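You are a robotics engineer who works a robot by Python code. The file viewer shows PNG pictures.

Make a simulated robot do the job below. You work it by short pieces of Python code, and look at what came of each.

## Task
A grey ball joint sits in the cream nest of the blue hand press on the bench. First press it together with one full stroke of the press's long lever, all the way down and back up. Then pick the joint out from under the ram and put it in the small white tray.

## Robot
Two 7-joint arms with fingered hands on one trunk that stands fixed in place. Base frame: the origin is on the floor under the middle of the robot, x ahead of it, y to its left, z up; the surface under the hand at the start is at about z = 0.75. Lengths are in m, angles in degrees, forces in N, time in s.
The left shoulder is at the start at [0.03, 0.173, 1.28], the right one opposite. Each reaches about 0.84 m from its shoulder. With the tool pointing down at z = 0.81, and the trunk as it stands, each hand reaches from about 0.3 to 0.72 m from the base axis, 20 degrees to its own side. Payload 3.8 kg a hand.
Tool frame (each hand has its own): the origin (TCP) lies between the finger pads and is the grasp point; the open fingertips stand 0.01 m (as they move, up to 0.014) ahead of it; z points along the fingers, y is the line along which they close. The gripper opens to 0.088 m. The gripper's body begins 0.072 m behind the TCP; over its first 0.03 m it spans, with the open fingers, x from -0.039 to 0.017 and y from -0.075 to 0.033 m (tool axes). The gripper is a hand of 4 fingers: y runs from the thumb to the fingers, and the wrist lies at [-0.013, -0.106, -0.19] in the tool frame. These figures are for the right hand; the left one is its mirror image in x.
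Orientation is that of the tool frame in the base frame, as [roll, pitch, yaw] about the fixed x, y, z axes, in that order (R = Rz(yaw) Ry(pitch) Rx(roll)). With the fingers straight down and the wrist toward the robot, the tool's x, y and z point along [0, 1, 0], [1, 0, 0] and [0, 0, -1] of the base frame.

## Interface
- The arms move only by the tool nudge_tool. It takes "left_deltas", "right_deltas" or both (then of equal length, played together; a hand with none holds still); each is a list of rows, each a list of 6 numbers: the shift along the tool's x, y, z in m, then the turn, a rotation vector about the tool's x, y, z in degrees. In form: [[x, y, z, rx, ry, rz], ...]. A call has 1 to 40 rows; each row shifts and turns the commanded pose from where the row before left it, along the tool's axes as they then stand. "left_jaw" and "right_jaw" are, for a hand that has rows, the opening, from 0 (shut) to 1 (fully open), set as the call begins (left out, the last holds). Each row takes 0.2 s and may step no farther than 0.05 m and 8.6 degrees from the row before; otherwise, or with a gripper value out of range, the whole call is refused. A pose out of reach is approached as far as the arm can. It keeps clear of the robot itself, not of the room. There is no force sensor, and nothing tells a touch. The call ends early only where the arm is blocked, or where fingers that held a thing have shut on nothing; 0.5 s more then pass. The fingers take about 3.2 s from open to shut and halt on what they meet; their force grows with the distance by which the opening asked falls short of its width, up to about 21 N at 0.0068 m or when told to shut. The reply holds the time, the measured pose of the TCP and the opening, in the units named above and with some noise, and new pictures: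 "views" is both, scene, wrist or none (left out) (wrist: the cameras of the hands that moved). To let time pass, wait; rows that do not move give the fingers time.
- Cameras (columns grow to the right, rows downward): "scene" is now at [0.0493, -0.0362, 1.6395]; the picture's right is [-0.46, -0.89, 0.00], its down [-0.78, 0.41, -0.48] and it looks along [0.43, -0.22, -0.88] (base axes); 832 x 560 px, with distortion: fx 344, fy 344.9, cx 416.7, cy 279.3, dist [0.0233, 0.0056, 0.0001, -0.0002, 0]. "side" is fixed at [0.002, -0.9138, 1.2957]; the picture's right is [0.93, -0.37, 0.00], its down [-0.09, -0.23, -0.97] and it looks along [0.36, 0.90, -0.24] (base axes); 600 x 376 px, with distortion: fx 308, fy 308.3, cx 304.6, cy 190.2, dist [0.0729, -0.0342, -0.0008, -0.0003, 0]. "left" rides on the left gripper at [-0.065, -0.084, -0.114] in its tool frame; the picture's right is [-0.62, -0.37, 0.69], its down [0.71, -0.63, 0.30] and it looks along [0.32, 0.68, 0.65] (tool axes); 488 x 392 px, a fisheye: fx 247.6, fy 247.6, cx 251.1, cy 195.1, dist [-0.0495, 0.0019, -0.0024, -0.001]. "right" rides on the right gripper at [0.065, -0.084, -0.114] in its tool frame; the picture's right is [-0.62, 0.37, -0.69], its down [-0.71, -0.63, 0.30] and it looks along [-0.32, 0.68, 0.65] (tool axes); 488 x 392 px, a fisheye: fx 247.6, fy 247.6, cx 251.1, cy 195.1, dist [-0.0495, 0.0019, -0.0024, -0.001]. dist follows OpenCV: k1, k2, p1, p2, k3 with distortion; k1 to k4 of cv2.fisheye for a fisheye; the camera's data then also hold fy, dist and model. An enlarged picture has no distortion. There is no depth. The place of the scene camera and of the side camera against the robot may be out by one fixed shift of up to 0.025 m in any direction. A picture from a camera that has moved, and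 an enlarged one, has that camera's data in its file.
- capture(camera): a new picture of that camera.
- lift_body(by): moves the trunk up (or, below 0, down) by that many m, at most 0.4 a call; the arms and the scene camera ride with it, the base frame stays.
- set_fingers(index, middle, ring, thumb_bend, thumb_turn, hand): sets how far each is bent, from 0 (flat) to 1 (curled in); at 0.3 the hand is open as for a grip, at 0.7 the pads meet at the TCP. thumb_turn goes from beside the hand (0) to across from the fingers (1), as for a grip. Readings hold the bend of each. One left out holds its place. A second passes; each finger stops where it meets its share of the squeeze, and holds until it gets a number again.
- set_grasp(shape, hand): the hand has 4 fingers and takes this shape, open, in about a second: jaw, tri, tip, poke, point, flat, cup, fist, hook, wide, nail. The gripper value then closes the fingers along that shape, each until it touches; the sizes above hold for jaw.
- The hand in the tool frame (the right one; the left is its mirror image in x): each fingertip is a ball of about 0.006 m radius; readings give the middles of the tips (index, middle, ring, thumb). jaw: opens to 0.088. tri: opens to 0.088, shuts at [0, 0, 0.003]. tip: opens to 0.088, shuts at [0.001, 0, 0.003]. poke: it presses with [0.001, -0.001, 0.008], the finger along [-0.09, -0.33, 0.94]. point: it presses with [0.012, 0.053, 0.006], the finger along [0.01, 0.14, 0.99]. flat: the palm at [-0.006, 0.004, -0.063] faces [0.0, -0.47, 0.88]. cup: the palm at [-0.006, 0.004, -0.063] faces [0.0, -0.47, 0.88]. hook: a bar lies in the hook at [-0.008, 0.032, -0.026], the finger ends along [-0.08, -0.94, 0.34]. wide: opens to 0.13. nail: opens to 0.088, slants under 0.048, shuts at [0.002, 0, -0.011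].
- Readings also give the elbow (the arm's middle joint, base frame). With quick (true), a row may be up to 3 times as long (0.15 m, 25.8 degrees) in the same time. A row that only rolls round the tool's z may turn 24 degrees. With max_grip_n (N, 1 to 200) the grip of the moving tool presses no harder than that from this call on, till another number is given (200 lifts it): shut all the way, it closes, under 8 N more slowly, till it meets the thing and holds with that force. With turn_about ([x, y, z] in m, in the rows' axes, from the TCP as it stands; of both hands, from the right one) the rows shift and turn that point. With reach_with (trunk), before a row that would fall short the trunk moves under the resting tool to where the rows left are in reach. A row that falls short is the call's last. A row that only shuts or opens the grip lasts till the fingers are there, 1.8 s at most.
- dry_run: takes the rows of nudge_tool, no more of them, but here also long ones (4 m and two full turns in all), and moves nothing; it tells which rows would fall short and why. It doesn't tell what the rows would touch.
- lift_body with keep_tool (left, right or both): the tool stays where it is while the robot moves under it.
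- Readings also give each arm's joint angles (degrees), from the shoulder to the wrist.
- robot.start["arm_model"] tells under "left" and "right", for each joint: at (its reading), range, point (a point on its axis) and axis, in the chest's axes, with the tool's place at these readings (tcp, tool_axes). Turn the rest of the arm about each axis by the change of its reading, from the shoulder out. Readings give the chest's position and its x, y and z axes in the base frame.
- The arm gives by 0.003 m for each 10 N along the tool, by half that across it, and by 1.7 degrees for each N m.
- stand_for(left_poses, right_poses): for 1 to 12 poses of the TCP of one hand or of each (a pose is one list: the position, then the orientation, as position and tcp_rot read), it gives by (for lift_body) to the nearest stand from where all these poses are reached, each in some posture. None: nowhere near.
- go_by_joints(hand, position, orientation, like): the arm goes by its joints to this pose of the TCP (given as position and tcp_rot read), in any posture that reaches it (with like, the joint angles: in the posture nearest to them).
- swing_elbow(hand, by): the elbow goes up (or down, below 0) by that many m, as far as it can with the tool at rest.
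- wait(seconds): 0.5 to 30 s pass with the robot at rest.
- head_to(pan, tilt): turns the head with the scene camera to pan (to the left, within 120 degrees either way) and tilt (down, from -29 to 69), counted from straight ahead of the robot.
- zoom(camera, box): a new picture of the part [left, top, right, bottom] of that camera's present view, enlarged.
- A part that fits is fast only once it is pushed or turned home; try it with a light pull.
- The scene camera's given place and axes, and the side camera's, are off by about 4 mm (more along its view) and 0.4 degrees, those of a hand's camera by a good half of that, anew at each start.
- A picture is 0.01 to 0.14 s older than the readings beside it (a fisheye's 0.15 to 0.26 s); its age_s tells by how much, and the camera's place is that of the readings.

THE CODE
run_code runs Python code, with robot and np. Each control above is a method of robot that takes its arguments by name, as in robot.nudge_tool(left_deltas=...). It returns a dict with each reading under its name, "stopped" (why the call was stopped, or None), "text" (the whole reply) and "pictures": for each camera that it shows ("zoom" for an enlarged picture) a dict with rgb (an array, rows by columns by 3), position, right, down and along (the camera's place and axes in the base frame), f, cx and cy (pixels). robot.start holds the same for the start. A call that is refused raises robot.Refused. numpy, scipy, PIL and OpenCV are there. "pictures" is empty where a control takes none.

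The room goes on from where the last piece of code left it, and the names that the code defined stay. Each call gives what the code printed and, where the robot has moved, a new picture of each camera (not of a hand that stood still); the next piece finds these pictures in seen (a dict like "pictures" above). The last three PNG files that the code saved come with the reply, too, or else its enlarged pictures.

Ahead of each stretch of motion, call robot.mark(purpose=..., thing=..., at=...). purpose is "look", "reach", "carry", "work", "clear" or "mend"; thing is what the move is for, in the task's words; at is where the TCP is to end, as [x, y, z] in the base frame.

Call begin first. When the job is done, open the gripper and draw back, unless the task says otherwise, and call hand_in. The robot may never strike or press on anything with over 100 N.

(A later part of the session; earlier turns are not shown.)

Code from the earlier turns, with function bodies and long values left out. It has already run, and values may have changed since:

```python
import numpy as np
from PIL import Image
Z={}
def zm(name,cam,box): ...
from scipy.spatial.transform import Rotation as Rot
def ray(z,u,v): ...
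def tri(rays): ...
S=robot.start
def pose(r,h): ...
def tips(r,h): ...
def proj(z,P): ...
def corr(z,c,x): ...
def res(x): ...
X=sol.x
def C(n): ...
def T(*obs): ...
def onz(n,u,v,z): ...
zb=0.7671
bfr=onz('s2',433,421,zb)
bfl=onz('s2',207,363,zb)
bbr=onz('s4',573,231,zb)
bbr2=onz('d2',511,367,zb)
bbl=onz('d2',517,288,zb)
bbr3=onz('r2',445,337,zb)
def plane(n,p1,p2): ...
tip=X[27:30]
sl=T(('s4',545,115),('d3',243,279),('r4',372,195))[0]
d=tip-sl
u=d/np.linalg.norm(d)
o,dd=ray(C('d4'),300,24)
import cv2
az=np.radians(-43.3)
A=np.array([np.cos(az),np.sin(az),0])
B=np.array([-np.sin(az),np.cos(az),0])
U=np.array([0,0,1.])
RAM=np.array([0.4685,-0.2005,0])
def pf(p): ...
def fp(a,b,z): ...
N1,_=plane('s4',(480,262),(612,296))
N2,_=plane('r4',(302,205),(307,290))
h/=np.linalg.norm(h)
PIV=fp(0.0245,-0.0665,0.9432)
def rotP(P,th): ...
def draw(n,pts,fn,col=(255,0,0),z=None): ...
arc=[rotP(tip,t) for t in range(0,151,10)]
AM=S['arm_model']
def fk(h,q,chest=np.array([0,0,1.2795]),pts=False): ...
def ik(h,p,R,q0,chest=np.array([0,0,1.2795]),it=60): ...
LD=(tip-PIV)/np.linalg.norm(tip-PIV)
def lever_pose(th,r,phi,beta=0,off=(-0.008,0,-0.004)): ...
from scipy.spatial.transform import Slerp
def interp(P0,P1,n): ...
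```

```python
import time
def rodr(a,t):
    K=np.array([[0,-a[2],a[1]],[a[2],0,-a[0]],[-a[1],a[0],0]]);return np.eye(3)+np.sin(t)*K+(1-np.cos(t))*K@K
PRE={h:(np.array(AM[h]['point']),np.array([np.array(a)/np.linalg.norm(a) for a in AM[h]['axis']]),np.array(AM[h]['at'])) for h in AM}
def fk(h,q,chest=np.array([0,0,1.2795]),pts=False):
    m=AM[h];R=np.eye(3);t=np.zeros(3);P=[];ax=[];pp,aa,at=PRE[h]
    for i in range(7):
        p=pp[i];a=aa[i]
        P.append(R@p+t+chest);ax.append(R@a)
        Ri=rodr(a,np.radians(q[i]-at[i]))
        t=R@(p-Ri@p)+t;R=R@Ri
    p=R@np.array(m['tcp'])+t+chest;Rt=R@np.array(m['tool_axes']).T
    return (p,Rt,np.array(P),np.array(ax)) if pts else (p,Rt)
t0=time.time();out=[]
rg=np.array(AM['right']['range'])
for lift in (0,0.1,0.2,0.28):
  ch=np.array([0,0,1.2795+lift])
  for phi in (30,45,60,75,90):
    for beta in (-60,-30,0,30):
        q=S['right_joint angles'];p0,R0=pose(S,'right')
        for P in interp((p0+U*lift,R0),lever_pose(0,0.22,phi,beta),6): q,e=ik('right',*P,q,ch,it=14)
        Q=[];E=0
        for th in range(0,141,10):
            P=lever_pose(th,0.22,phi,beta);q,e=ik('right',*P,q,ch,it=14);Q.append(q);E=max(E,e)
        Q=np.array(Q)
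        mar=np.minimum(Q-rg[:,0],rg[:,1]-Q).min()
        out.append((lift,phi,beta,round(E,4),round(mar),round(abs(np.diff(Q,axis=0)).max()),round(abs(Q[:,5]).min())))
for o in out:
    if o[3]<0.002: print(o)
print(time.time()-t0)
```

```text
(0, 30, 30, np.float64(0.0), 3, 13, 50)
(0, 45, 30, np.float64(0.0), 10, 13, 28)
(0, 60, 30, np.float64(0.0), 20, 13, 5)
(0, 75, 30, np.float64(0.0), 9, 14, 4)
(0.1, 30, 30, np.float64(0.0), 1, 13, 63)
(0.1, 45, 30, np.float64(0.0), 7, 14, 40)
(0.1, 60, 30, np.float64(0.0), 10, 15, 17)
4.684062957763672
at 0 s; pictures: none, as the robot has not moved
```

```python
def evalg(h,lift,phi,beta,r=0.22,thmax=140,verbose=False):
    ch=np.array([0,0,1.2795+lift])
    q=S[h+'_joint angles'];p0,R0=pose(S,h)
    for P in interp((p0+U*lift,R0),lever_pose(0,r,phi,beta),6): q,e=ik(h,*P,q,ch,it=16)
    Q=[];E=[];W=[]
    for th in range(0,thmax+1,10):
        P=lever_pose(th,r,phi,beta);q,e=ik(h,*P,q,ch,it=16);Q.append(q);E.append(e)
        J=fk(h,q,ch,True)[2];W.append(J[5])
        if verbose: print(th,q.round(0),round(e,4),'tcp',P[0],'elb',J[3],'wr',J[5],'cam',pf(P[0]+P[1]@np.array([0.065 if h=='right' else -0.065,-0.084,-0.114])))
    Q=np.array(Q);W=np.array(W);E=np.array(E)
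    mar=np.minimum(Q-rg[:,0],rg[:,1]-Q)
    return dict(bad=[int(10*i) for i in np.where(E>0.002)[0]],mar=round(mar.min()),j=int(mar.min(0).argmin()),step=round(abs(np.diff(Q,axis=0)).max()),q6=round(abs(Q[:,5]).min()),wr=round(float(np.hypot(W[:,0],W[:,1]).min()),3))
for lift in (-0.1,0,0.1,0.2):
  for phi in (15,30,45,60,75):
    for beta in (15,30,45,60,90):
        o=evalg('right',lift,phi,beta)
        if not o['bad']: print(lift,phi,beta,o)
```

```text
-0.1 15 30 {'bad': [], 'mar': 9, 'j': 3, 'step': 15, 'q6': 58, 'wr': 0.361}
-0.1 15 45 {'bad': [], 'mar': 16, 'j': 3, 'step': 13, 'q6': 65, 'wr': 0.387}
-0.1 15 60 {'bad': [], 'mar': 17, 'j': 5, 'step': 12, 'q6': 74, 'wr': 0.401}
-0.1 30 30 {'bad': [], 'mar': 11, 'j': 6, 'step': 14, 'q6': 39, 'wr': 0.374}
-0.1 30 45 {'bad': [], 'mar': 19, 'j': 3, 'step': 12, 'q6': 48, 'wr': 0.406}
-0.1 30 60 {'bad': [], 'mar': 24, 'j': 5, 'step': 11, 'q6': 59, 'wr': 0.423}
-0.1 45 30 {'bad': [], 'mar': 10, 'j': 3, 'step': 15, 'q6': 19, 'wr': 0.369}
-0.1 45 45 {'bad': [], 'mar': 20, 'j': 3, 'step': 11, 'q6': 31, 'wr': 0.408}
-0.1 45 60 {'bad': [], 'mar': 27, 'j': 5, 'step': 10, 'q6': 45, 'wr': 0.437}
-0.1 60 30 {'bad': [], 'mar': 7, 'j': 3, 'step': 16, 'q6': 1, 'wr': 0.348}
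-0.1 60 45 {'bad': [], 'mar': 17, 'j': 3, 'step': 10, 'q6': 13, 'wr': 0.393}
-0.1 60 60 {'bad': [], 'mar': 27, 'j': 3, 'step': 9, 'q6': 30, 'wr': 0.433}
-0.1 75 30 {'bad': [], 'mar': 3, 'j': 3, 'step': 14, 'q6': 5, 'wr': 0.326}
-0.1 75 45 {'bad': [], 'mar': 13, 'j': 3, 'step': 11, 'q6': 3, 'wr': 0.373}
-0.1 75 60 {'bad': [], 'mar': 24, 'j': 3, 'step': 8, 'q6': 16, 'wr': 0.417}
0 15 30 {'bad': [], 'mar': 5, 'j': 6, 'step': 13, 'q6': 68, 'wr': 0.361}
0 15 45 {'bad': [], 'mar': 11, 'j': 1, 'step': 12, 'q6': 76, 'wr': 0.387}
0 15 60 {'bad': [], 'mar': 12, 'j': 1, 'step': 12, 'q6': 85, 'wr': 0.401}
0 30 15 {'bad': [], 'mar': 0, 'j': 6, 'step': 16, 'q6': 40, 'wr': 0.333}
0 30 30 {'bad': [], 'mar': 12, 'j': 6, 'step': 13, 'q6': 49, 'wr': 0.374}
0 30 45 {'bad': [], 'mar': 18, 'j': 1, 'step': 11, 'q6': 57, 'wr': 0.406}
0 30 60 {'bad': [], 'mar': 18, 'j': 1, 'step': 10, 'q6': 68, 'wr': 0.423}
0 45 15 {'bad': [], 'mar': 4, 'j': 6, 'step': 18, 'q6': 18, 'wr': 0.326}
0 45 30 {'bad': [], 'mar': 18, 'j': 1, 'step': 12, 'q6': 28, 'wr': 0.369}
0 45 45 {'bad': [], 'mar': 24, 'j': 1, 'step': 11, 'q6': 38, 'wr': 0.408}
0 45 60 {'bad': [], 'mar': 25, 'j': 1, 'step': 9, 'q6': 51, 'wr': 0.437}
0 60 15 {'bad': [], 'mar': 10, 'j': 3, 'step': 18, 'q6': 2, 'wr': 0.303}
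0 60 30 {'bad': [], 'mar': 20, 'j': 3, 'step': 13, 'q6': 6, 'wr': 0.348}
0 60 45 {'bad': [], 'mar': 25, 'j': 5, 'step': 10, 'q6': 19, 'wr': 0.393}
0 60 60 {'bad': [], 'mar': 26, 'j': 5, 'step': 9, 'q6': 35, 'wr': 0.433}
0 75 15 {'bad': [], 'mar': 7, 'j': 3, 'step': 19, 'q6': 6, 'wr': 0.278}
0 75 30 {'bad': [], 'mar': 11, 'j': 5, 'step': 13, 'q6': 4, 'wr': 0.326}
0 75 45 {'bad': [], 'mar': 16, 'j': 5, 'step': 11, 'q6': 0, 'wr': 0.373}
0 75 60 {'bad': [], 'mar': 20, 'j': 5, 'step': 9, 'q6': 20, 'wr': 0.417}
0.1 30 30 {'bad': [], 'mar': 0, 'j': 1, 'step': 13, 'q6': 62, 'wr': 0.374}
0.1 30 45 {'bad': [], 'mar': 2, 'j': 1, 'step': 11, 'q6': 72, 'wr': 0.406}
0.1 45 30 {'bad': [], 'mar': 5, 'j': 1, 'step': 13, 'q6': 40, 'wr': 0.369}
0.1 45 45 {'bad': [], 'mar': 9, 'j': 1, 'step': 11, 'q6': 49, 'wr': 0.408}
0.1 45 60 {'bad': [], 'mar': 8, 'j': 1, 'step': 9, 'q6': 64, 'wr': 0.437}
0.1 60 30 {'bad': [], 'mar': 8, 'j': 1, 'step': 15, 'q6': 17, 'wr': 0.348}
0.1 60 45 {'bad': [], 'mar': 14, 'j': 1, 'step': 13, 'q6': 29, 'wr': 0.393}
0.1 60 60 {'bad': [], 'mar': 14, 'j': 1, 'step': 10, 'q6': 45, 'wr': 0.433}
0.1 75 45 {'bad': [], 'mar': 4, 'j': 5, 'step': 23, 'q6': 9, 'wr': 0.373}
0.1 75 60 {'bad': [], 'mar': 13, 'j': 5, 'step': 12, 'q6': 28, 'wr': 0.417}
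at 0 s; pictures: none, as the robot has not moved
```

```python
def rows_from(P0,path):
    rows=[];p,R=P0
    for p1,R1 in path:
        rows.append([float(v) for v in np.r_[R.T@(p1-p),np.degrees(Rot.from_matrix(R.T@R1).as_rotvec())]]);p,R=p1,R1
    return rows
CMD={'right':pose(S,'right'),'left':pose(S,'left')}
for phi,beta in ((35,30),(40,25),(45,30),(30,35)):
    print(phi,beta,evalg('right',0,phi,beta,r=0.235,thmax=150,verbose=(phi==35)))
    G=lever_pose(0,0.235,phi,beta,off=(-0.002,0,-0.002));PG=(G[0]-0.07*G[1][:,2],G[1])
    path=interp(CMD['right'],PG,14)+[G]+[lever_pose(t,0.235,phi,beta,off=(-0.002,0,-0.002)) for t in np.arange(7.5,160,7.5)]
    r=robot.dry_run(right_deltas=rows_from(CMD['right'],path));print(len(path),r['text'])
print(r.keys())
print(G,np.degrees(Rot.from_matrix(CMD['right'][1].T@G[1]).magnitude()))
```

```text
0 [ 56.  57.  17.  97.  91.  79. -41.] 0.0 tcp [ 0.512 -0.311  1.172] elb [ 0.199 -0.444  1.338] wr [ 0.357 -0.435  1.084] cam [ 0.117 -0.206  1.179]
10 [ 60.  55.  21. 104.  87.  79. -55.] 0.0 tcp [ 0.483 -0.283  1.183] elb [ 0.184 -0.451  1.346] wr [ 0.339 -0.418  1.091] cam [ 0.075 -0.206  1.192]
20 [ 63.  54.  24. 111.  83.  78. -68.] 0.0 tcp [ 0.452 -0.254  1.187] elb [ 0.171 -0.457  1.348] wr [ 0.32  -0.4    1.094] cam [ 0.031 -0.206  1.197]
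30 [ 66.  55.  26. 116.  79.  77. -81.] 0.0 tcp [ 0.421 -0.225  1.183] elb [ 0.16  -0.463  1.345] wr [ 0.3   -0.382  1.093] cam [-0.013 -0.206  1.194]
40 [ 68.  56.  27. 120.  74.  75. -94.] 0.0 tcp [ 0.391 -0.197  1.172] elb [ 0.152 -0.469  1.335] wr [ 0.282 -0.364  1.086] cam [-0.056 -0.206  1.183]
50 [  70.   59.   28.  124.   69.   72. -107.] 0.0 tcp [ 0.363 -0.17   1.154] elb [ 0.144 -0.474  1.32 ] wr [ 0.264 -0.348  1.076] cam [-0.097 -0.206  1.166]
60 [  72.   62.   28.  125.   64.   68. -119.] 0.0 tcp [ 0.338 -0.146  1.13 ] elb [ 0.137 -0.479  1.298] wr [ 0.248 -0.333  1.061] cam [-0.134 -0.206  1.141]
70 [  74.   67.   28.  126.   58.   63. -129.] 0.0 tcp [ 0.316 -0.126  1.1  ] elb [ 0.129 -0.482  1.272] wr [ 0.234 -0.32   1.043] cam [-0.166 -0.206  1.111]
80 [  77.   72.   28.  125.   52.   57. -138.] 0.0 tcp [ 0.298 -0.109  1.065] elb [ 0.117 -0.483  1.242] wr [ 0.223 -0.309  1.022] cam [-0.192 -0.206  1.075]
90 [  80.   77.   28.  123.   44.   52. -145.] 0.0 tcp [ 0.285 -0.097  1.026] elb [ 0.103 -0.481  1.21 ] wr [ 0.215 -0.301  0.999] cam [-0.211 -0.206  1.036]
100 [  83.   83.   29.  119.   35.   47. -150.] 0.0 tcp [ 0.277 -0.089  0.985] elb [ 0.086 -0.476  1.178] wr [ 0.209 -0.296  0.973] cam [-0.224 -0.206  0.993]
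110 [  86.   88.   30.  114.   25.   43. -153.] 0.0 tcp [ 0.275 -0.087  0.943] elb [ 0.069 -0.467  1.149] wr [ 0.207 -0.294  0.947] cam [-0.229 -0.206  0.949]
120 [  89.   94.   32.  109.   15.   41. -155.] 0.0 tcp [ 0.277 -0.089  0.901] elb [ 0.055 -0.456  1.122] wr [ 0.208 -0.295  0.921] cam [-0.226 -0.206  0.905]
130 [  91.   99.   34.  102.    4.   41. -156.] 0.0 tcp [ 0.286 -0.097  0.86 ] elb [ 0.045 -0.442  1.099] wr [ 0.213 -0.299  0.895] cam [-0.216 -0.206  0.862]
140 [  92.  104.   37.   95.   -5.   42. -159.] 0.0 tcp [ 0.299 -0.109  0.821] elb [ 0.039 -0.426  1.077] wr [ 0.22  -0.306  0.871] cam [-0.198 -0.206  0.822]
150 [  93.  108.   41.   88.  -14.   43. -162.] 0.0 tcp [ 0.316 -0.126  0.787] elb [ 0.037 -0.41   1.058] wr [ 0.231 -0.316  0.849] cam [-0.174 -0.206  0.785]
35 30 {'bad': [], 'mar': 10, 'j': 1, 'step': 13, 'q6': 41, 'wr': 0.359}
36 every row is in reach
right fingertips at the last pose, as now bent (base frame): [[0.33, -0.103, 0.794], [0.342, -0.106, 0.8], [0.352, -0.111, 0.809], [0.336, -0.185, 0.739]]
40 25 {'bad': [], 'mar': 8, 'j': 1, 'step': 14, 'q6': 31, 'wr': 0.344}
36 every row is in reach
right fingertips at the last pose, as now bent (base frame): [[0.335, -0.102, 0.791], [0.347, -0.106, 0.798], [0.356, -0.112, 0.807], [0.333, -0.187, 0.74]]
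45 30 {'bad': [], 'mar': 11, 'j': 1, 'step': 13, 'q6': 27, 'wr': 0.355}
36 every row is in reach
right fingertips at the last pose, as now bent (base frame): [[0.338, -0.1, 0.79], [0.35, -0.104, 0.795], [0.36, -0.111, 0.803], [0.329, -0.187, 0.742]]
30 35 {'bad': [], 'mar': 10, 'j': 1, 'step': 13, 'q6': 51, 'wr': 0.371}
36 every row is in reach
right fingertips at the last pose, as now bent (base frame): [[0.326, -0.103, 0.796], [0.338, -0.105, 0.802], [0.349, -0.11, 0.81], [0.34, -0.183, 0.738]]
dict_keys(['stopped', 'text', 'every row is in reach', 'right fingertips at the last pose, as now bent (base frame)', 'pictures'])
(array([ 0.511, -0.309,  1.166]), array([[ 0.106,  0.926,  0.362],
       [-0.703, -0.187,  0.686],
       [ 0.703, -0.327,  0.632]])) 134.79358218831817
at 0 s; pictures: scene, side
```

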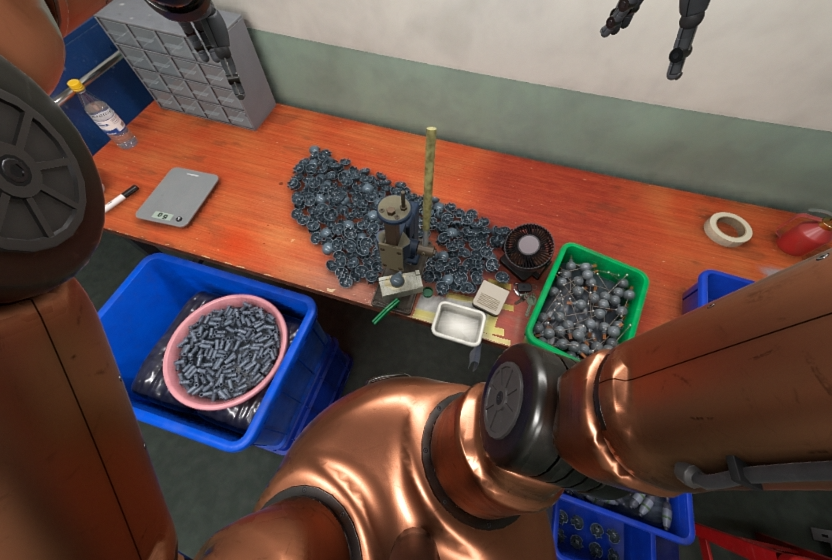

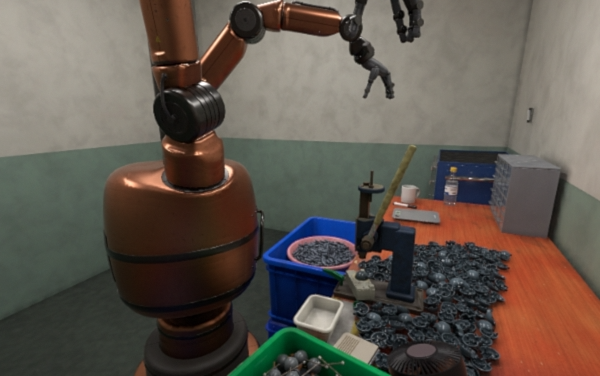

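```python
PHI,BETA,RG,OFF=40,30,0.235,(-0.002,0,-0.001)
def LP(th): return lever_pose(th,RG,PHI,BETA,off=OFF)
def go(h,path,**kw):
    global last
    rows=rows_from(CMD[h],path)
    r=robot.nudge_tool(**{h+'_deltas':rows},**kw);last=r
    CMD[h]=path[-1]
    p,R=pose(r,h)
    print('stopped',r['stopped'],'t',r['time_s'],'pos',p,'err mm',(p-path[-1][0])*1000,'rot err',np.degrees(Rot.from_matrix(path[-1][1].T@R).as_rotvec()),'w',r[h+'_grip_width'],'q',r[h+'_joint angles'],'chest',r['chest position'])
    return r
G=LP(0);PG=(G[0]-0.07*G[1][:,2],G[1])
path=interp(CMD['right'],PG,17)
print([round(pf(P[0])[1],3) for P in path])
print(robot.dry_run(right_deltas=rows_from(CMD['right'],path+[G]+[LP(t) for t in np.arange(7.5,151,7.5)]))['text'])
robot.mark(purpose='reach',thing="the press's long lever",at=[float(v) for v in G[0]])
r=go('right',path,right_jaw=1.0)
```

```text
[np.float64(-0.287), np.float64(-0.275), np.float64(-0.263), np.float64(-0.252), np.float64(-0.24), np.float64(-0.228), np.float64(-0.217), np.float64(-0.205), np.float64(-0.193), np.float64(-0.181), np.float64(-0.17), np.float64(-0.158), np.float64(-0.146), np.float64(-0.134), np.float64(-0.123), np.float64(-0.111), np.float64(-0.099)]
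every row is in reach
right fingertips at the last pose, as now bent (base frame): [[0.32, -0.088, 0.819], [0.333, -0.092, 0.824], [0.344, -0.099, 0.83], [0.313, -0.168, 0.761]]
stopped None t 3.9 pos [ 0.496 -0.362  1.123] err mm [-0.278  0.691  0.662] rot err [-0.274  0.405 -0.134] w 0.0879 q [53.8, 65.6, 5.3, 80.5, 87.6, 91.9, -31.1] chest [0.0005, -0.0015, 1.2795]
at 4 s; pictures: scene, right, side
```

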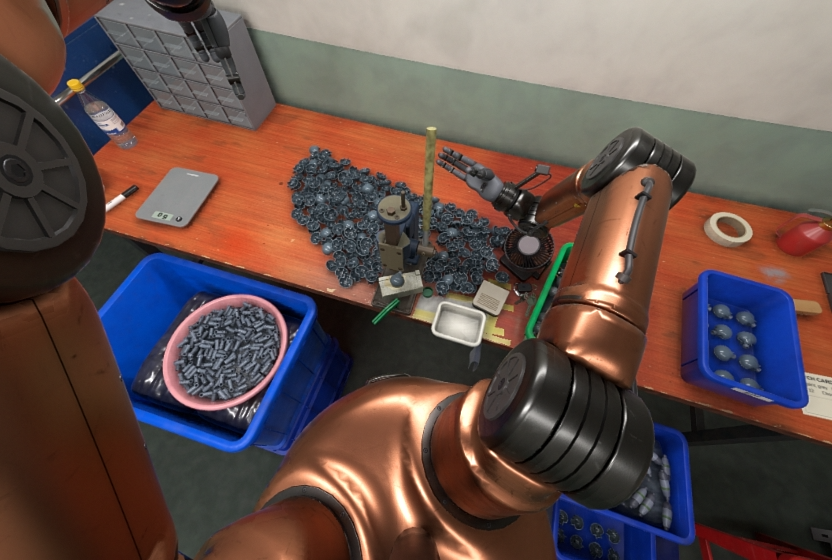

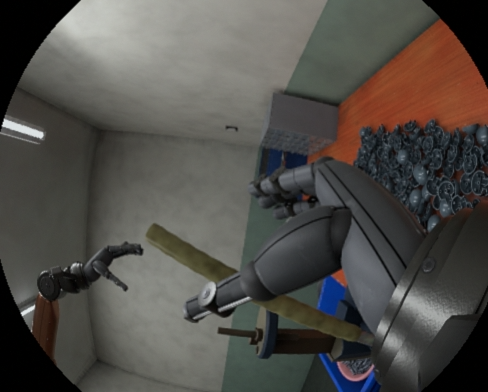

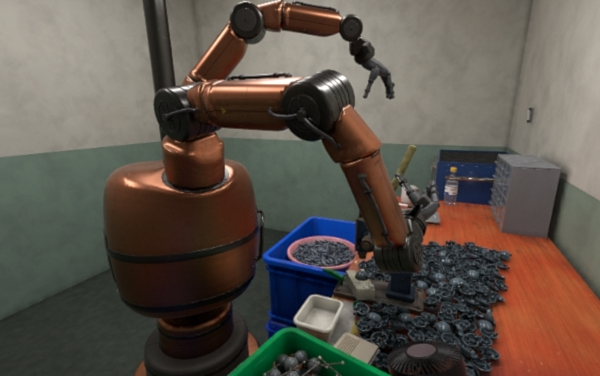

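```python
def projf(z,P):
    d=np.array(P)-z['position'];v=np.array([d@z['right'],d@z['down'],d@z['along']])
    if z.get('model')=='fisheye':
        rr=np.hypot(v[0],v[1]);t=np.arctan2(rr,v[2]);k=z['dist'];td=t*(1+k[0]*t**2+k[1]*t**4+k[2]*t**6+k[3]*t**8)
        return np.array([z['cx']+z['f']*td*v[0]/rr,z['cy']+z['fy']*td*v[1]/rr])
    return proj(z,P)
def draw2(z,pts,fn,s=1):
    im=cv2.resize(z['rgb'],None,fx=s,fy=s,interpolation=cv2.INTER_CUBIC)
    for P in pts:
        q=(projf(z,P)+.5)*s-.5; cv2.circle(im,(int(round(q[0])),int(round(q[1]))),2,(255,0,0),-1)
    Image.fromarray(im).save(fn)
pts=[PIV+LD*t for t in np.linspace(0,np.linalg.norm(tip-PIV),10)]+[X[30:33],X[33:36]]+tips(last,'right')
draw2(seen['right'],pts,'a.png',2)
zm('s7','scene',[380,115,520,265]);draw2(C('s7'),pts,'b.png')
zm('s8','scene',[680,270,810,410])
Image.fromarray(Z['s8']['rgb']).save('c.png')
```

```text
at 4 s; pictures: a.png, b.png, c.png
```

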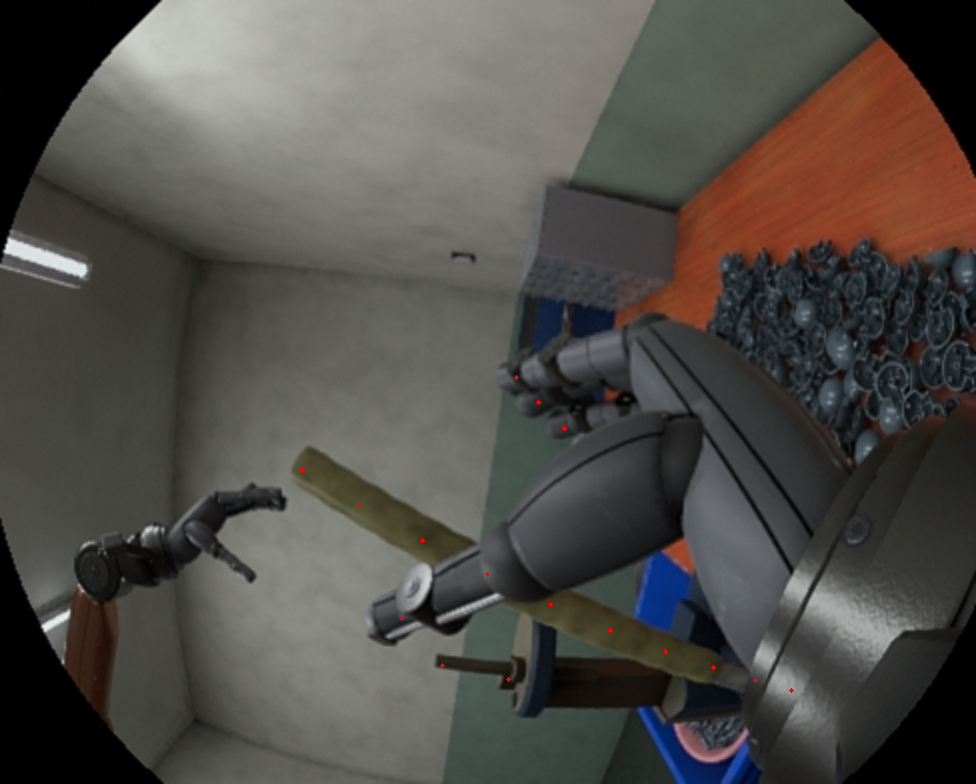

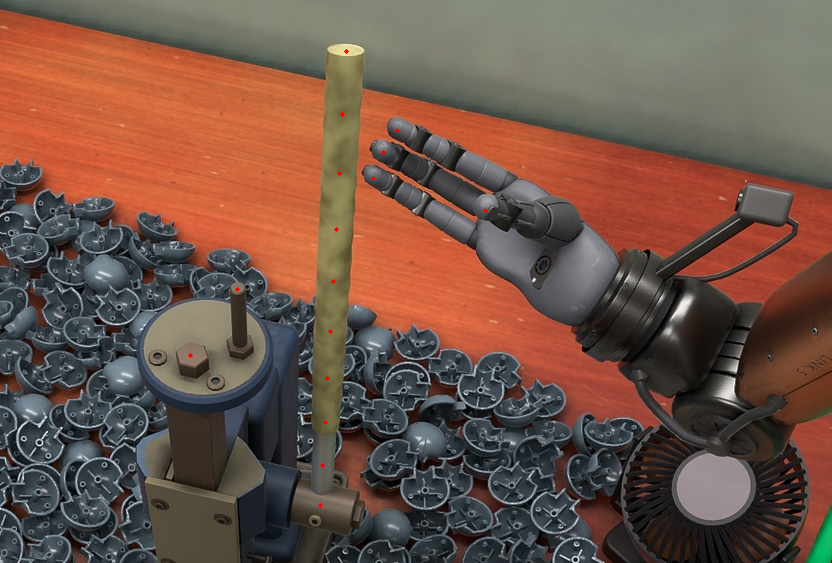

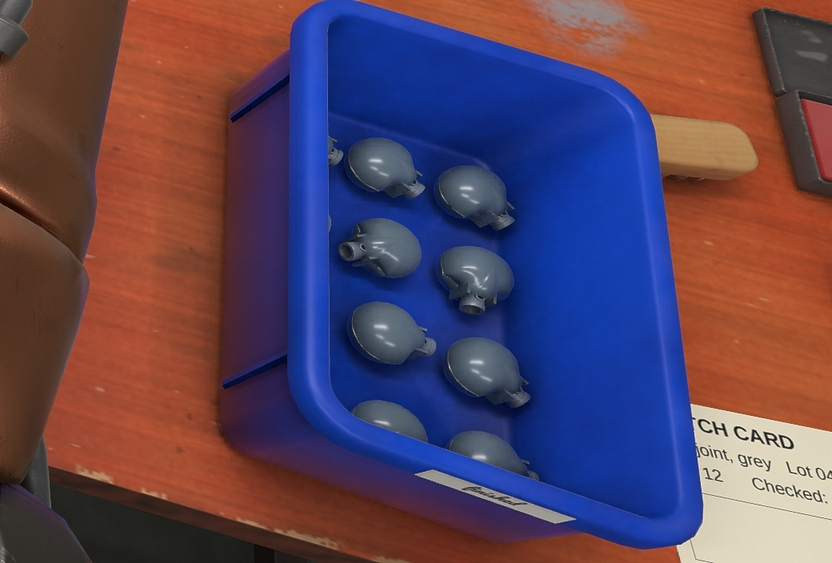

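```python
r=go('right',interp(CMD['right'],G,4),right_jaw=0.65)
r=go('right',[G],right_jaw=0.0)
print(r['text'])
zm('s9','scene',[400,110,500,190]);
```

```text
stopped None t 5.2 pos [ 0.511 -0.31   1.165] err mm [ 0.811 -0.403 -0.73 ] rot err [-0.356  0.135 -0.036] w 0.0567 q [49.9, 58.5, 8.4, 93.0, 91.5, 86.7, -37.0] chest [0.0004, -0.0013, 1.2795]
stopped None t 7.7 pos [ 0.511 -0.307  1.165] err mm [ 0.211  1.997 -1.03 ] rot err [-0.31   0.074  0.087] w 0.0079 q [49.9, 58.5, 8.4, 93.2, 91.6, 86.6, -37.1] chest [0.0004, -0.0009, 1.2795]
time_s: 7.7
left_position: [0.6077, -0.0332, 1.3257]
left_tcp_rot: [-180.0, 0.1, 90.1]
left_grip_width: 0.0877
left_shape: jaw
left_bend: [0.3, 0.3, 0.3, 0.3, 0.97]
left_fingertips: [[-0.005, 0.0483, 0.0012], [0.009, 0.05, 0.0028], [0.022, 0.0501, 0.0001], [-0.0002, -0.05, 0.0003]]
left_joint angles: [-44.0, 45.7, -28.4, 64.5, -16.1, 47.6, 29.5]
left_elbow: [0.2245, 0.0915, 1.5251]
right_position: [0.5107, -0.3072, 1.1647]
right_tcp_rot: [-26.5, -46.6, -71.3]
right_grip_width: 0.0079
right_shape: jaw
right_bend: [0.64, 0.68, 0.7, 0.63, 1.0]
right_fingertips: [[0.003, 0.011, 0.0042], [-0.0093, 0.0092, 0.0031], [-0.0229, 0.0044, 0.0003], [-0.0002, -0.0132, 0.0016]]
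right_joint angles: [49.9, 58.5, 8.4, 93.2, 91.6, 86.6, -37.1]
right_elbow: [0.2188, -0.4296, 1.3325]
right joints allow a turn about the tool's z of: [90.0, -110.0]
trunk travel left (down, up): [-0.287, 0.303]
chest position: [0.0004, -0.0009, 1.2795]
chest axes: [[1.0, 0.0001, -0.0002], [-0.0001, 1.0, -0.0002], [0.0002, 0.0002, 1.0]]
head pan, tilt: [-27.6, 61.3]
at 8 s; pictures: scene, right, side, 035_zoom.png
```

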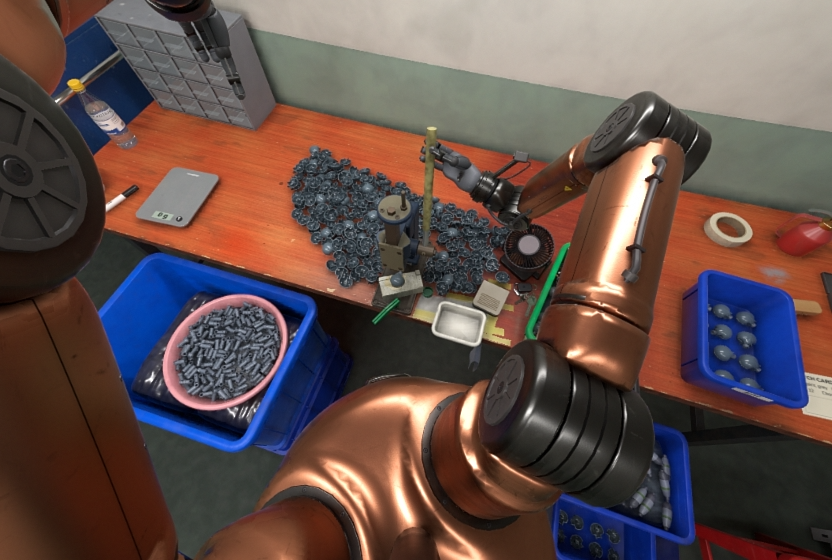

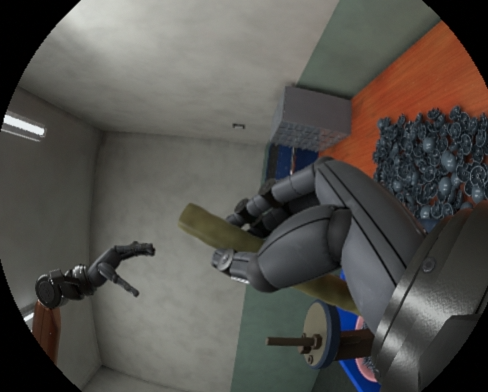

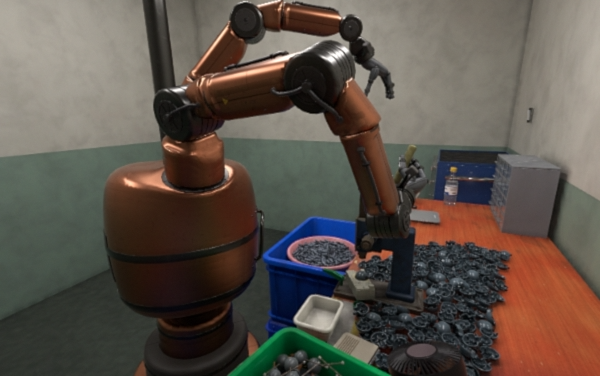

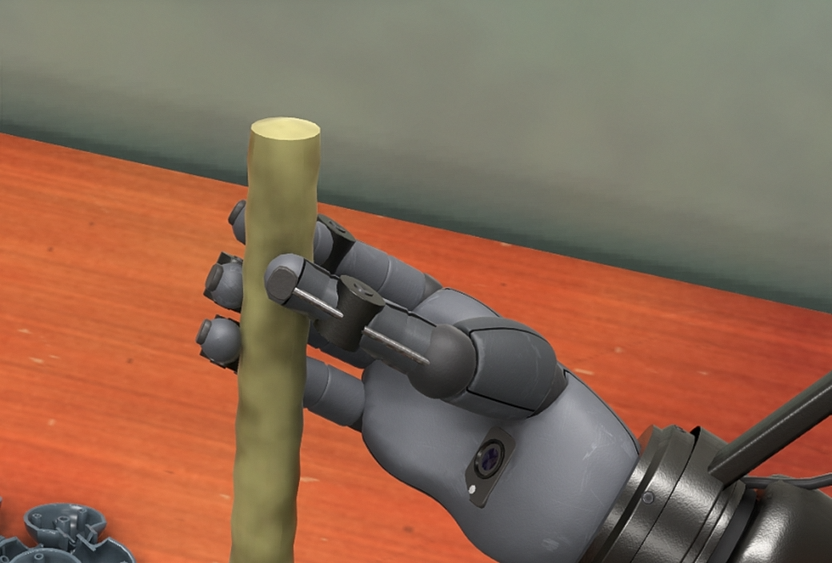

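```python
robot.mark(purpose='work',thing="the press's long lever",at=[float(v) for v in LP(120)[0]])
r=go('right',[LP(t) for t in [3,8,14,20,26,32,38,44,50,56,60]])
print(r['right_fingertips'],r['right_bend'])
def chk(th,name):
    pts=[rotP(PIV+LD*t,th) for t in np.linspace(0,np.linalg.norm(tip-PIV),10)]
    zm('s'+name,'scene',[340,170,480,350]);draw2(C('s'+name),pts,'a.png')
    zm('d'+name,'side',[270,150,430,320]);draw2(C('d'+name),pts,'b.png')
    zm('dn'+name,'side',[340,255,385,300]);Image.fromarray(Z['dn'+name]['rgb']).save('c.png')
chk(60,'60')
```

```text
stopped None t 10.4 pos [ 0.346 -0.148  1.124] err mm [ 4.796  1.688 -0.071] rot err [-0.125 -0.053  0.583] w 0.0037 q [49.9, 55.2, 5.6, 123.5, 73.1, 84.1, -120.1] chest [0.0024, 0.0019, 1.2788]
[[0.005, 0.0112, 0.004], [-0.0096, 0.0023, 0.0013], [-0.023, 0.0005, -0.0021], [0.0, -0.0028, 0.0003]] [0.65, 0.72, 0.72, 0.68, 1.0]
at 10 s; pictures: scene, right, side, a.png, b.png, c.png
```

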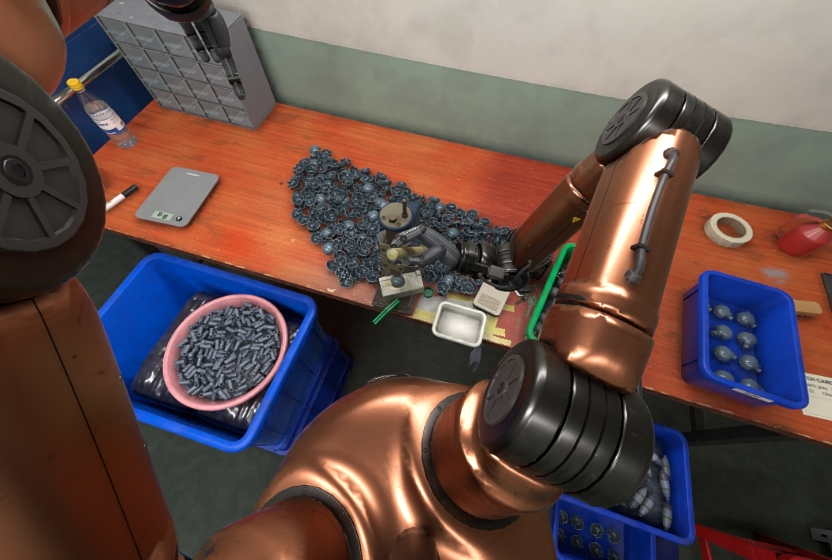

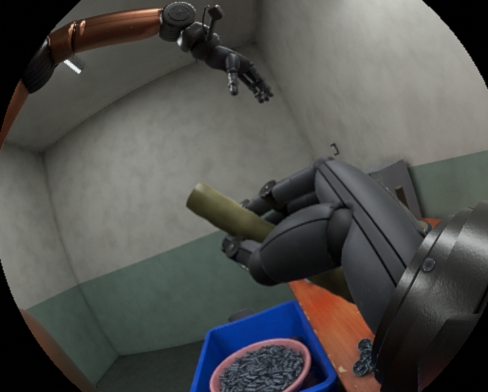

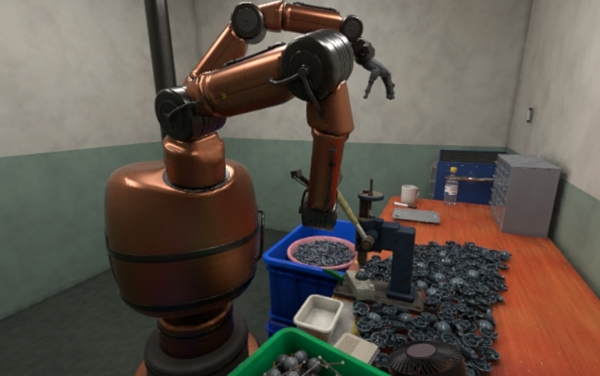

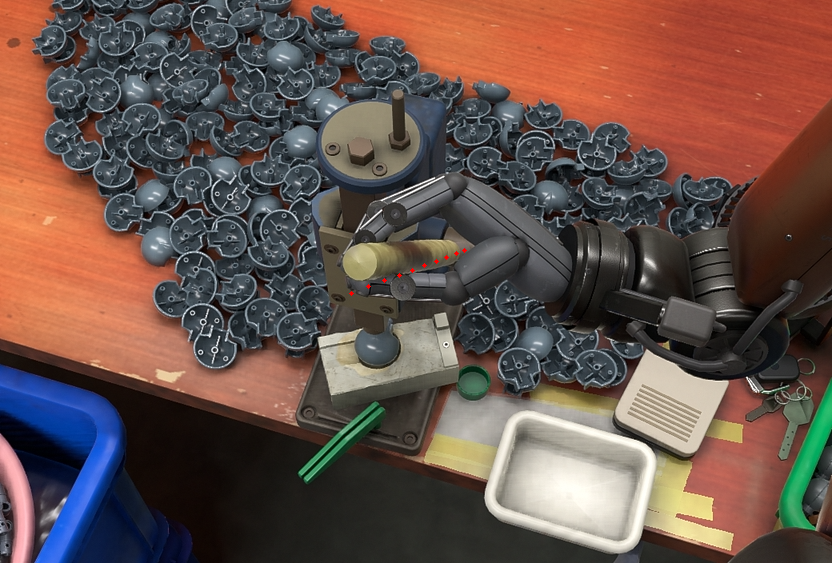

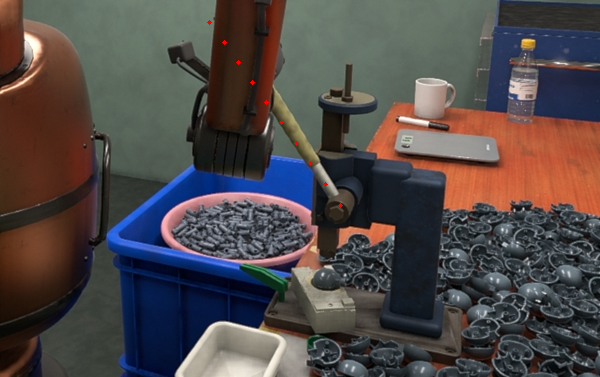

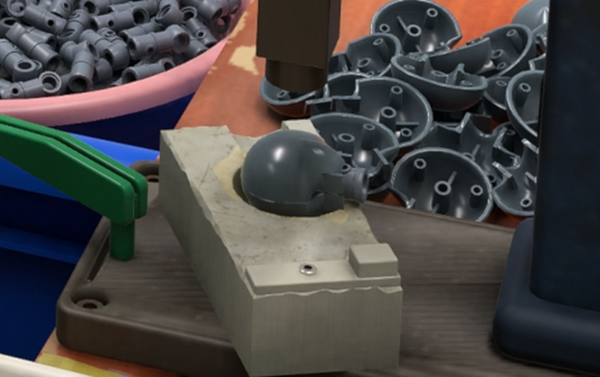

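```python
def fit_th(n,u,v):
    ths=np.arange(-5,160,0.1);e=[np.linalg.norm(proj(C(n),rotP(tip,t))-[u,v]) for t in ths];i=np.argmin(e);return ths[i],e[i]
th,e=fit_th('s60',359,261);print(th,e)
def in_tool(th):
    p,R=pose(last,'right');return [R.T@(rotP(PIV+LD*t,th)-p) for t in (0.21,0.235,0.25)]
print(in_tool(th))
def zax(n,u,v):
    o,d=ray(C(n),u,v);t=((RAM-o)[:2]@d[:2])/(d[:2]@d[:2]);return o+d*t
print(zax('d4',300,23),zax('dn60',296,81),zax('dn60',292,137))
draw2(seen['right'],[rotP(PIV+LD*t,th) for t in np.linspace(0.1,np.linalg.norm(tip-PIV),8)],'a.png',2)
zm('sh','scene',[375,215,455,280]);Image.fromarray(Z['sh']['rgb']).save('b.png')
zm('dr','side',[345,170,405,240]);Image.fromarray(Z['dr']['rgb']).save('c.png')
```

```text
56.49999999999978 1.5659904413549397
[array([-0.018,  0.006, -0.022]), array([ 0.005,  0.007, -0.011]), array([ 0.018,  0.007, -0.004])]
[ 0.469 -0.201  0.863] [ 0.469 -0.201  0.84 ] [ 0.468 -0.2    0.819]
at 10 s; pictures: a.png, b.png, c.png
```

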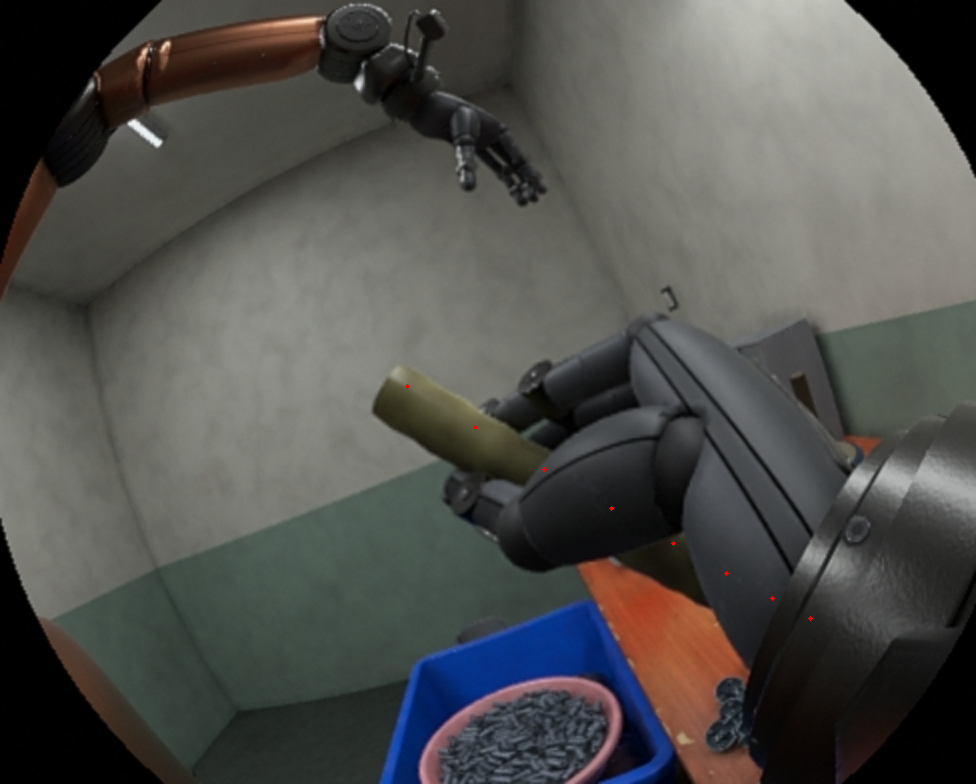

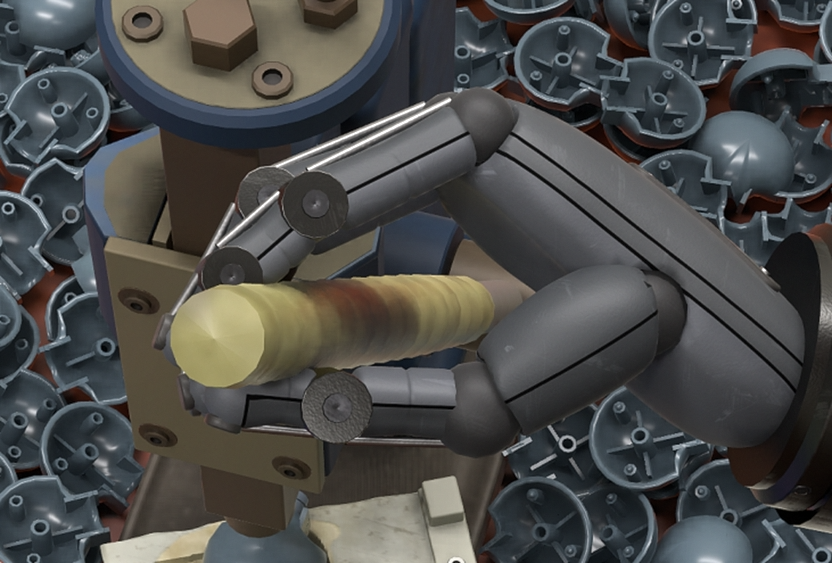

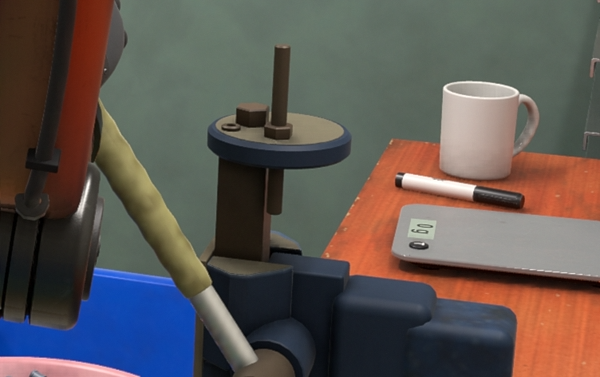

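```python
def LQ(th,db=0.004):
    p,R=LP(th);return p+db*B,R
ths=[63,68,74,80,86,92,98,103,107,110]
r=go('right',[LQ(t,0.004*min(1,(i+1)/4)) for i,t in enumerate(ths)])
def defl(th):
    p,R=pose(last,'right');e=p-CMD['right'][0];rad=rotP(PIV+LD-B*(LD@B),th)-PIV;rad/=np.linalg.norm(rad);t=np.cross(-B,rad)
    print('defl tangential,radial,b mm',np.array([e@t,e@rad,e@B])*1000,last['right_fingertips'],last['right_bend'])
defl(110);chk(105,'110')
```

```text
stopped None t 12.9 pos [ 0.285 -0.085  0.944] err mm [2.378 3.587 1.266] rot err [-0.409 -0.122  0.651] w 0.0036 q [67.8, 78.7, 16.3, 117.2, 54.5, 51.0, -172.4] chest [0.0013, 0.0, 1.2788]
defl tangential,radial,b mm [-1.267  0.727  4.242] [[0.0054, 0.007, 0.0031], [-0.0092, 0.0005, 0.001], [-0.0234, -0.0007, -0.0017], [-0.0001, -0.0034, -0.0004]] [0.7, 0.72, 0.73, 0.68, 1.0]
at 13 s; pictures: scene, right, side, a.png, b.png, c.png
```

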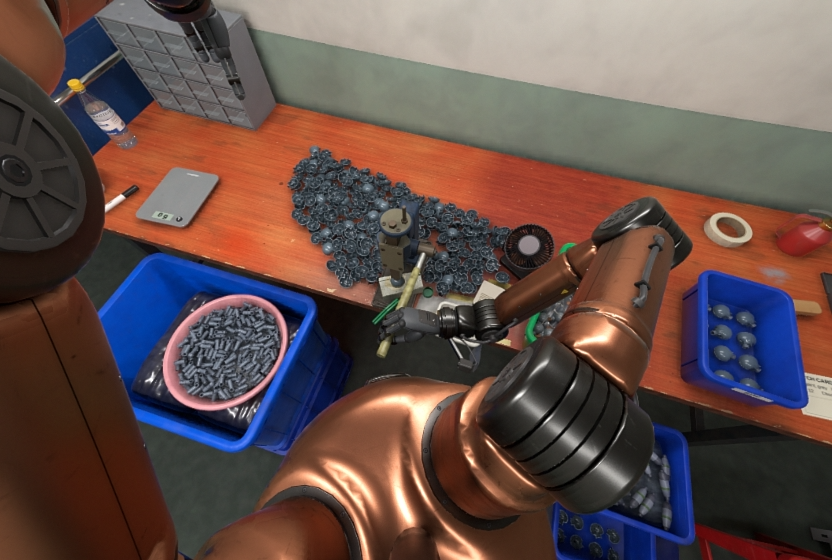

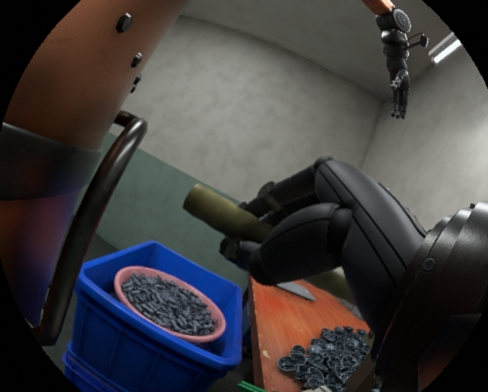

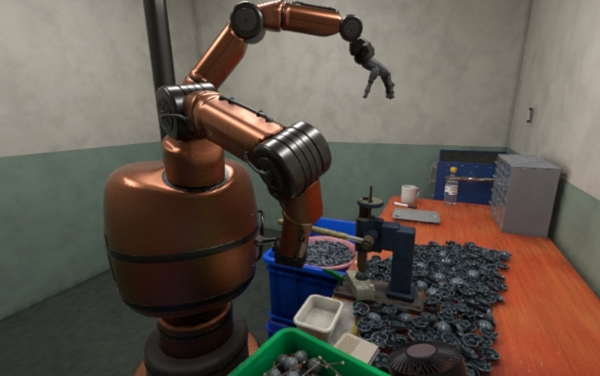

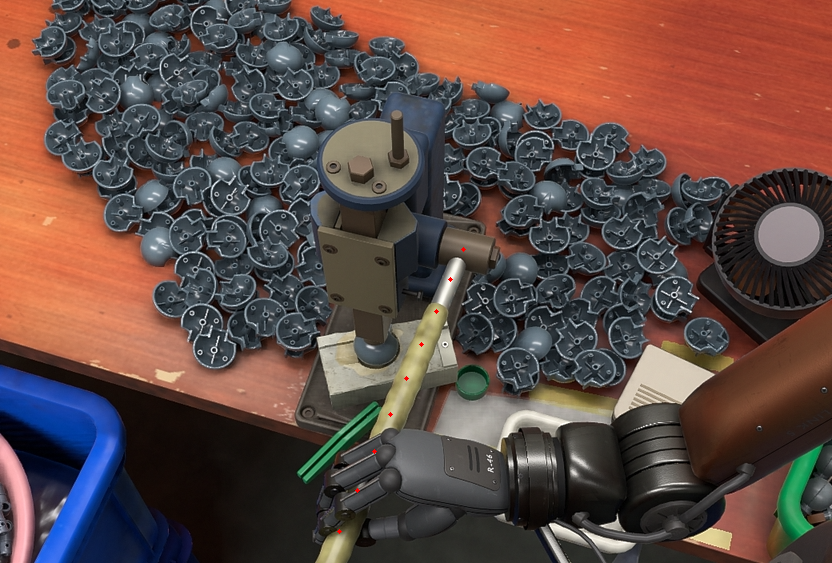

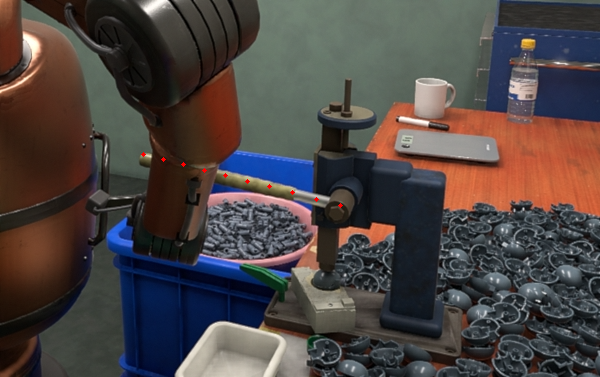

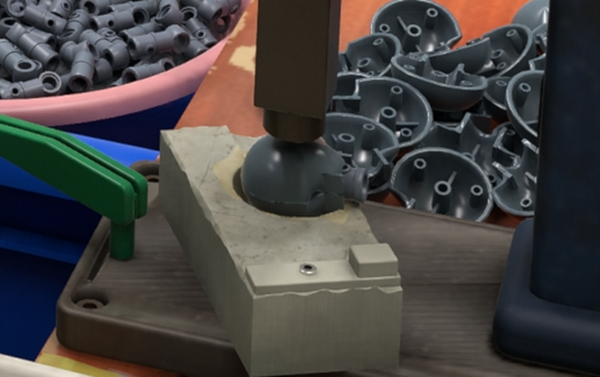

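```python
print(robot.dry_run(right_deltas=rows_from(CMD['right'],[LQ(t,0.007) for t in range(112,141,2)]))['text'])
def chk2(th,name):
    pts=[rotP(tip,t) for t in range(100,136,5)]+[rotP(PIV+LD*0.12,t) for t in range(100,136,5)]
    zm('d'+name,'side',[265,205,385,280]);draw2(C('d'+name),pts,'a.png',2)
    zm('dr'+name,'side',[350,180,395,230]);Image.fromarray(Z['dr'+name]['rgb']).save('b.png')
    zm('dn'+name,'side',[340,255,385,300]);Image.fromarray(Z['dn'+name]['rgb']).save('c.png')
chk2(105,'110')
```

```text
every row is in reach
right fingertips at the last pose, as now bent (base frame): [[0.305, -0.1, 0.828], [0.315, -0.111, 0.827], [0.326, -0.12, 0.831], [0.306, -0.111, 0.824]]
at 13 s; pictures: scene, side, a.png, b.png, c.png
```

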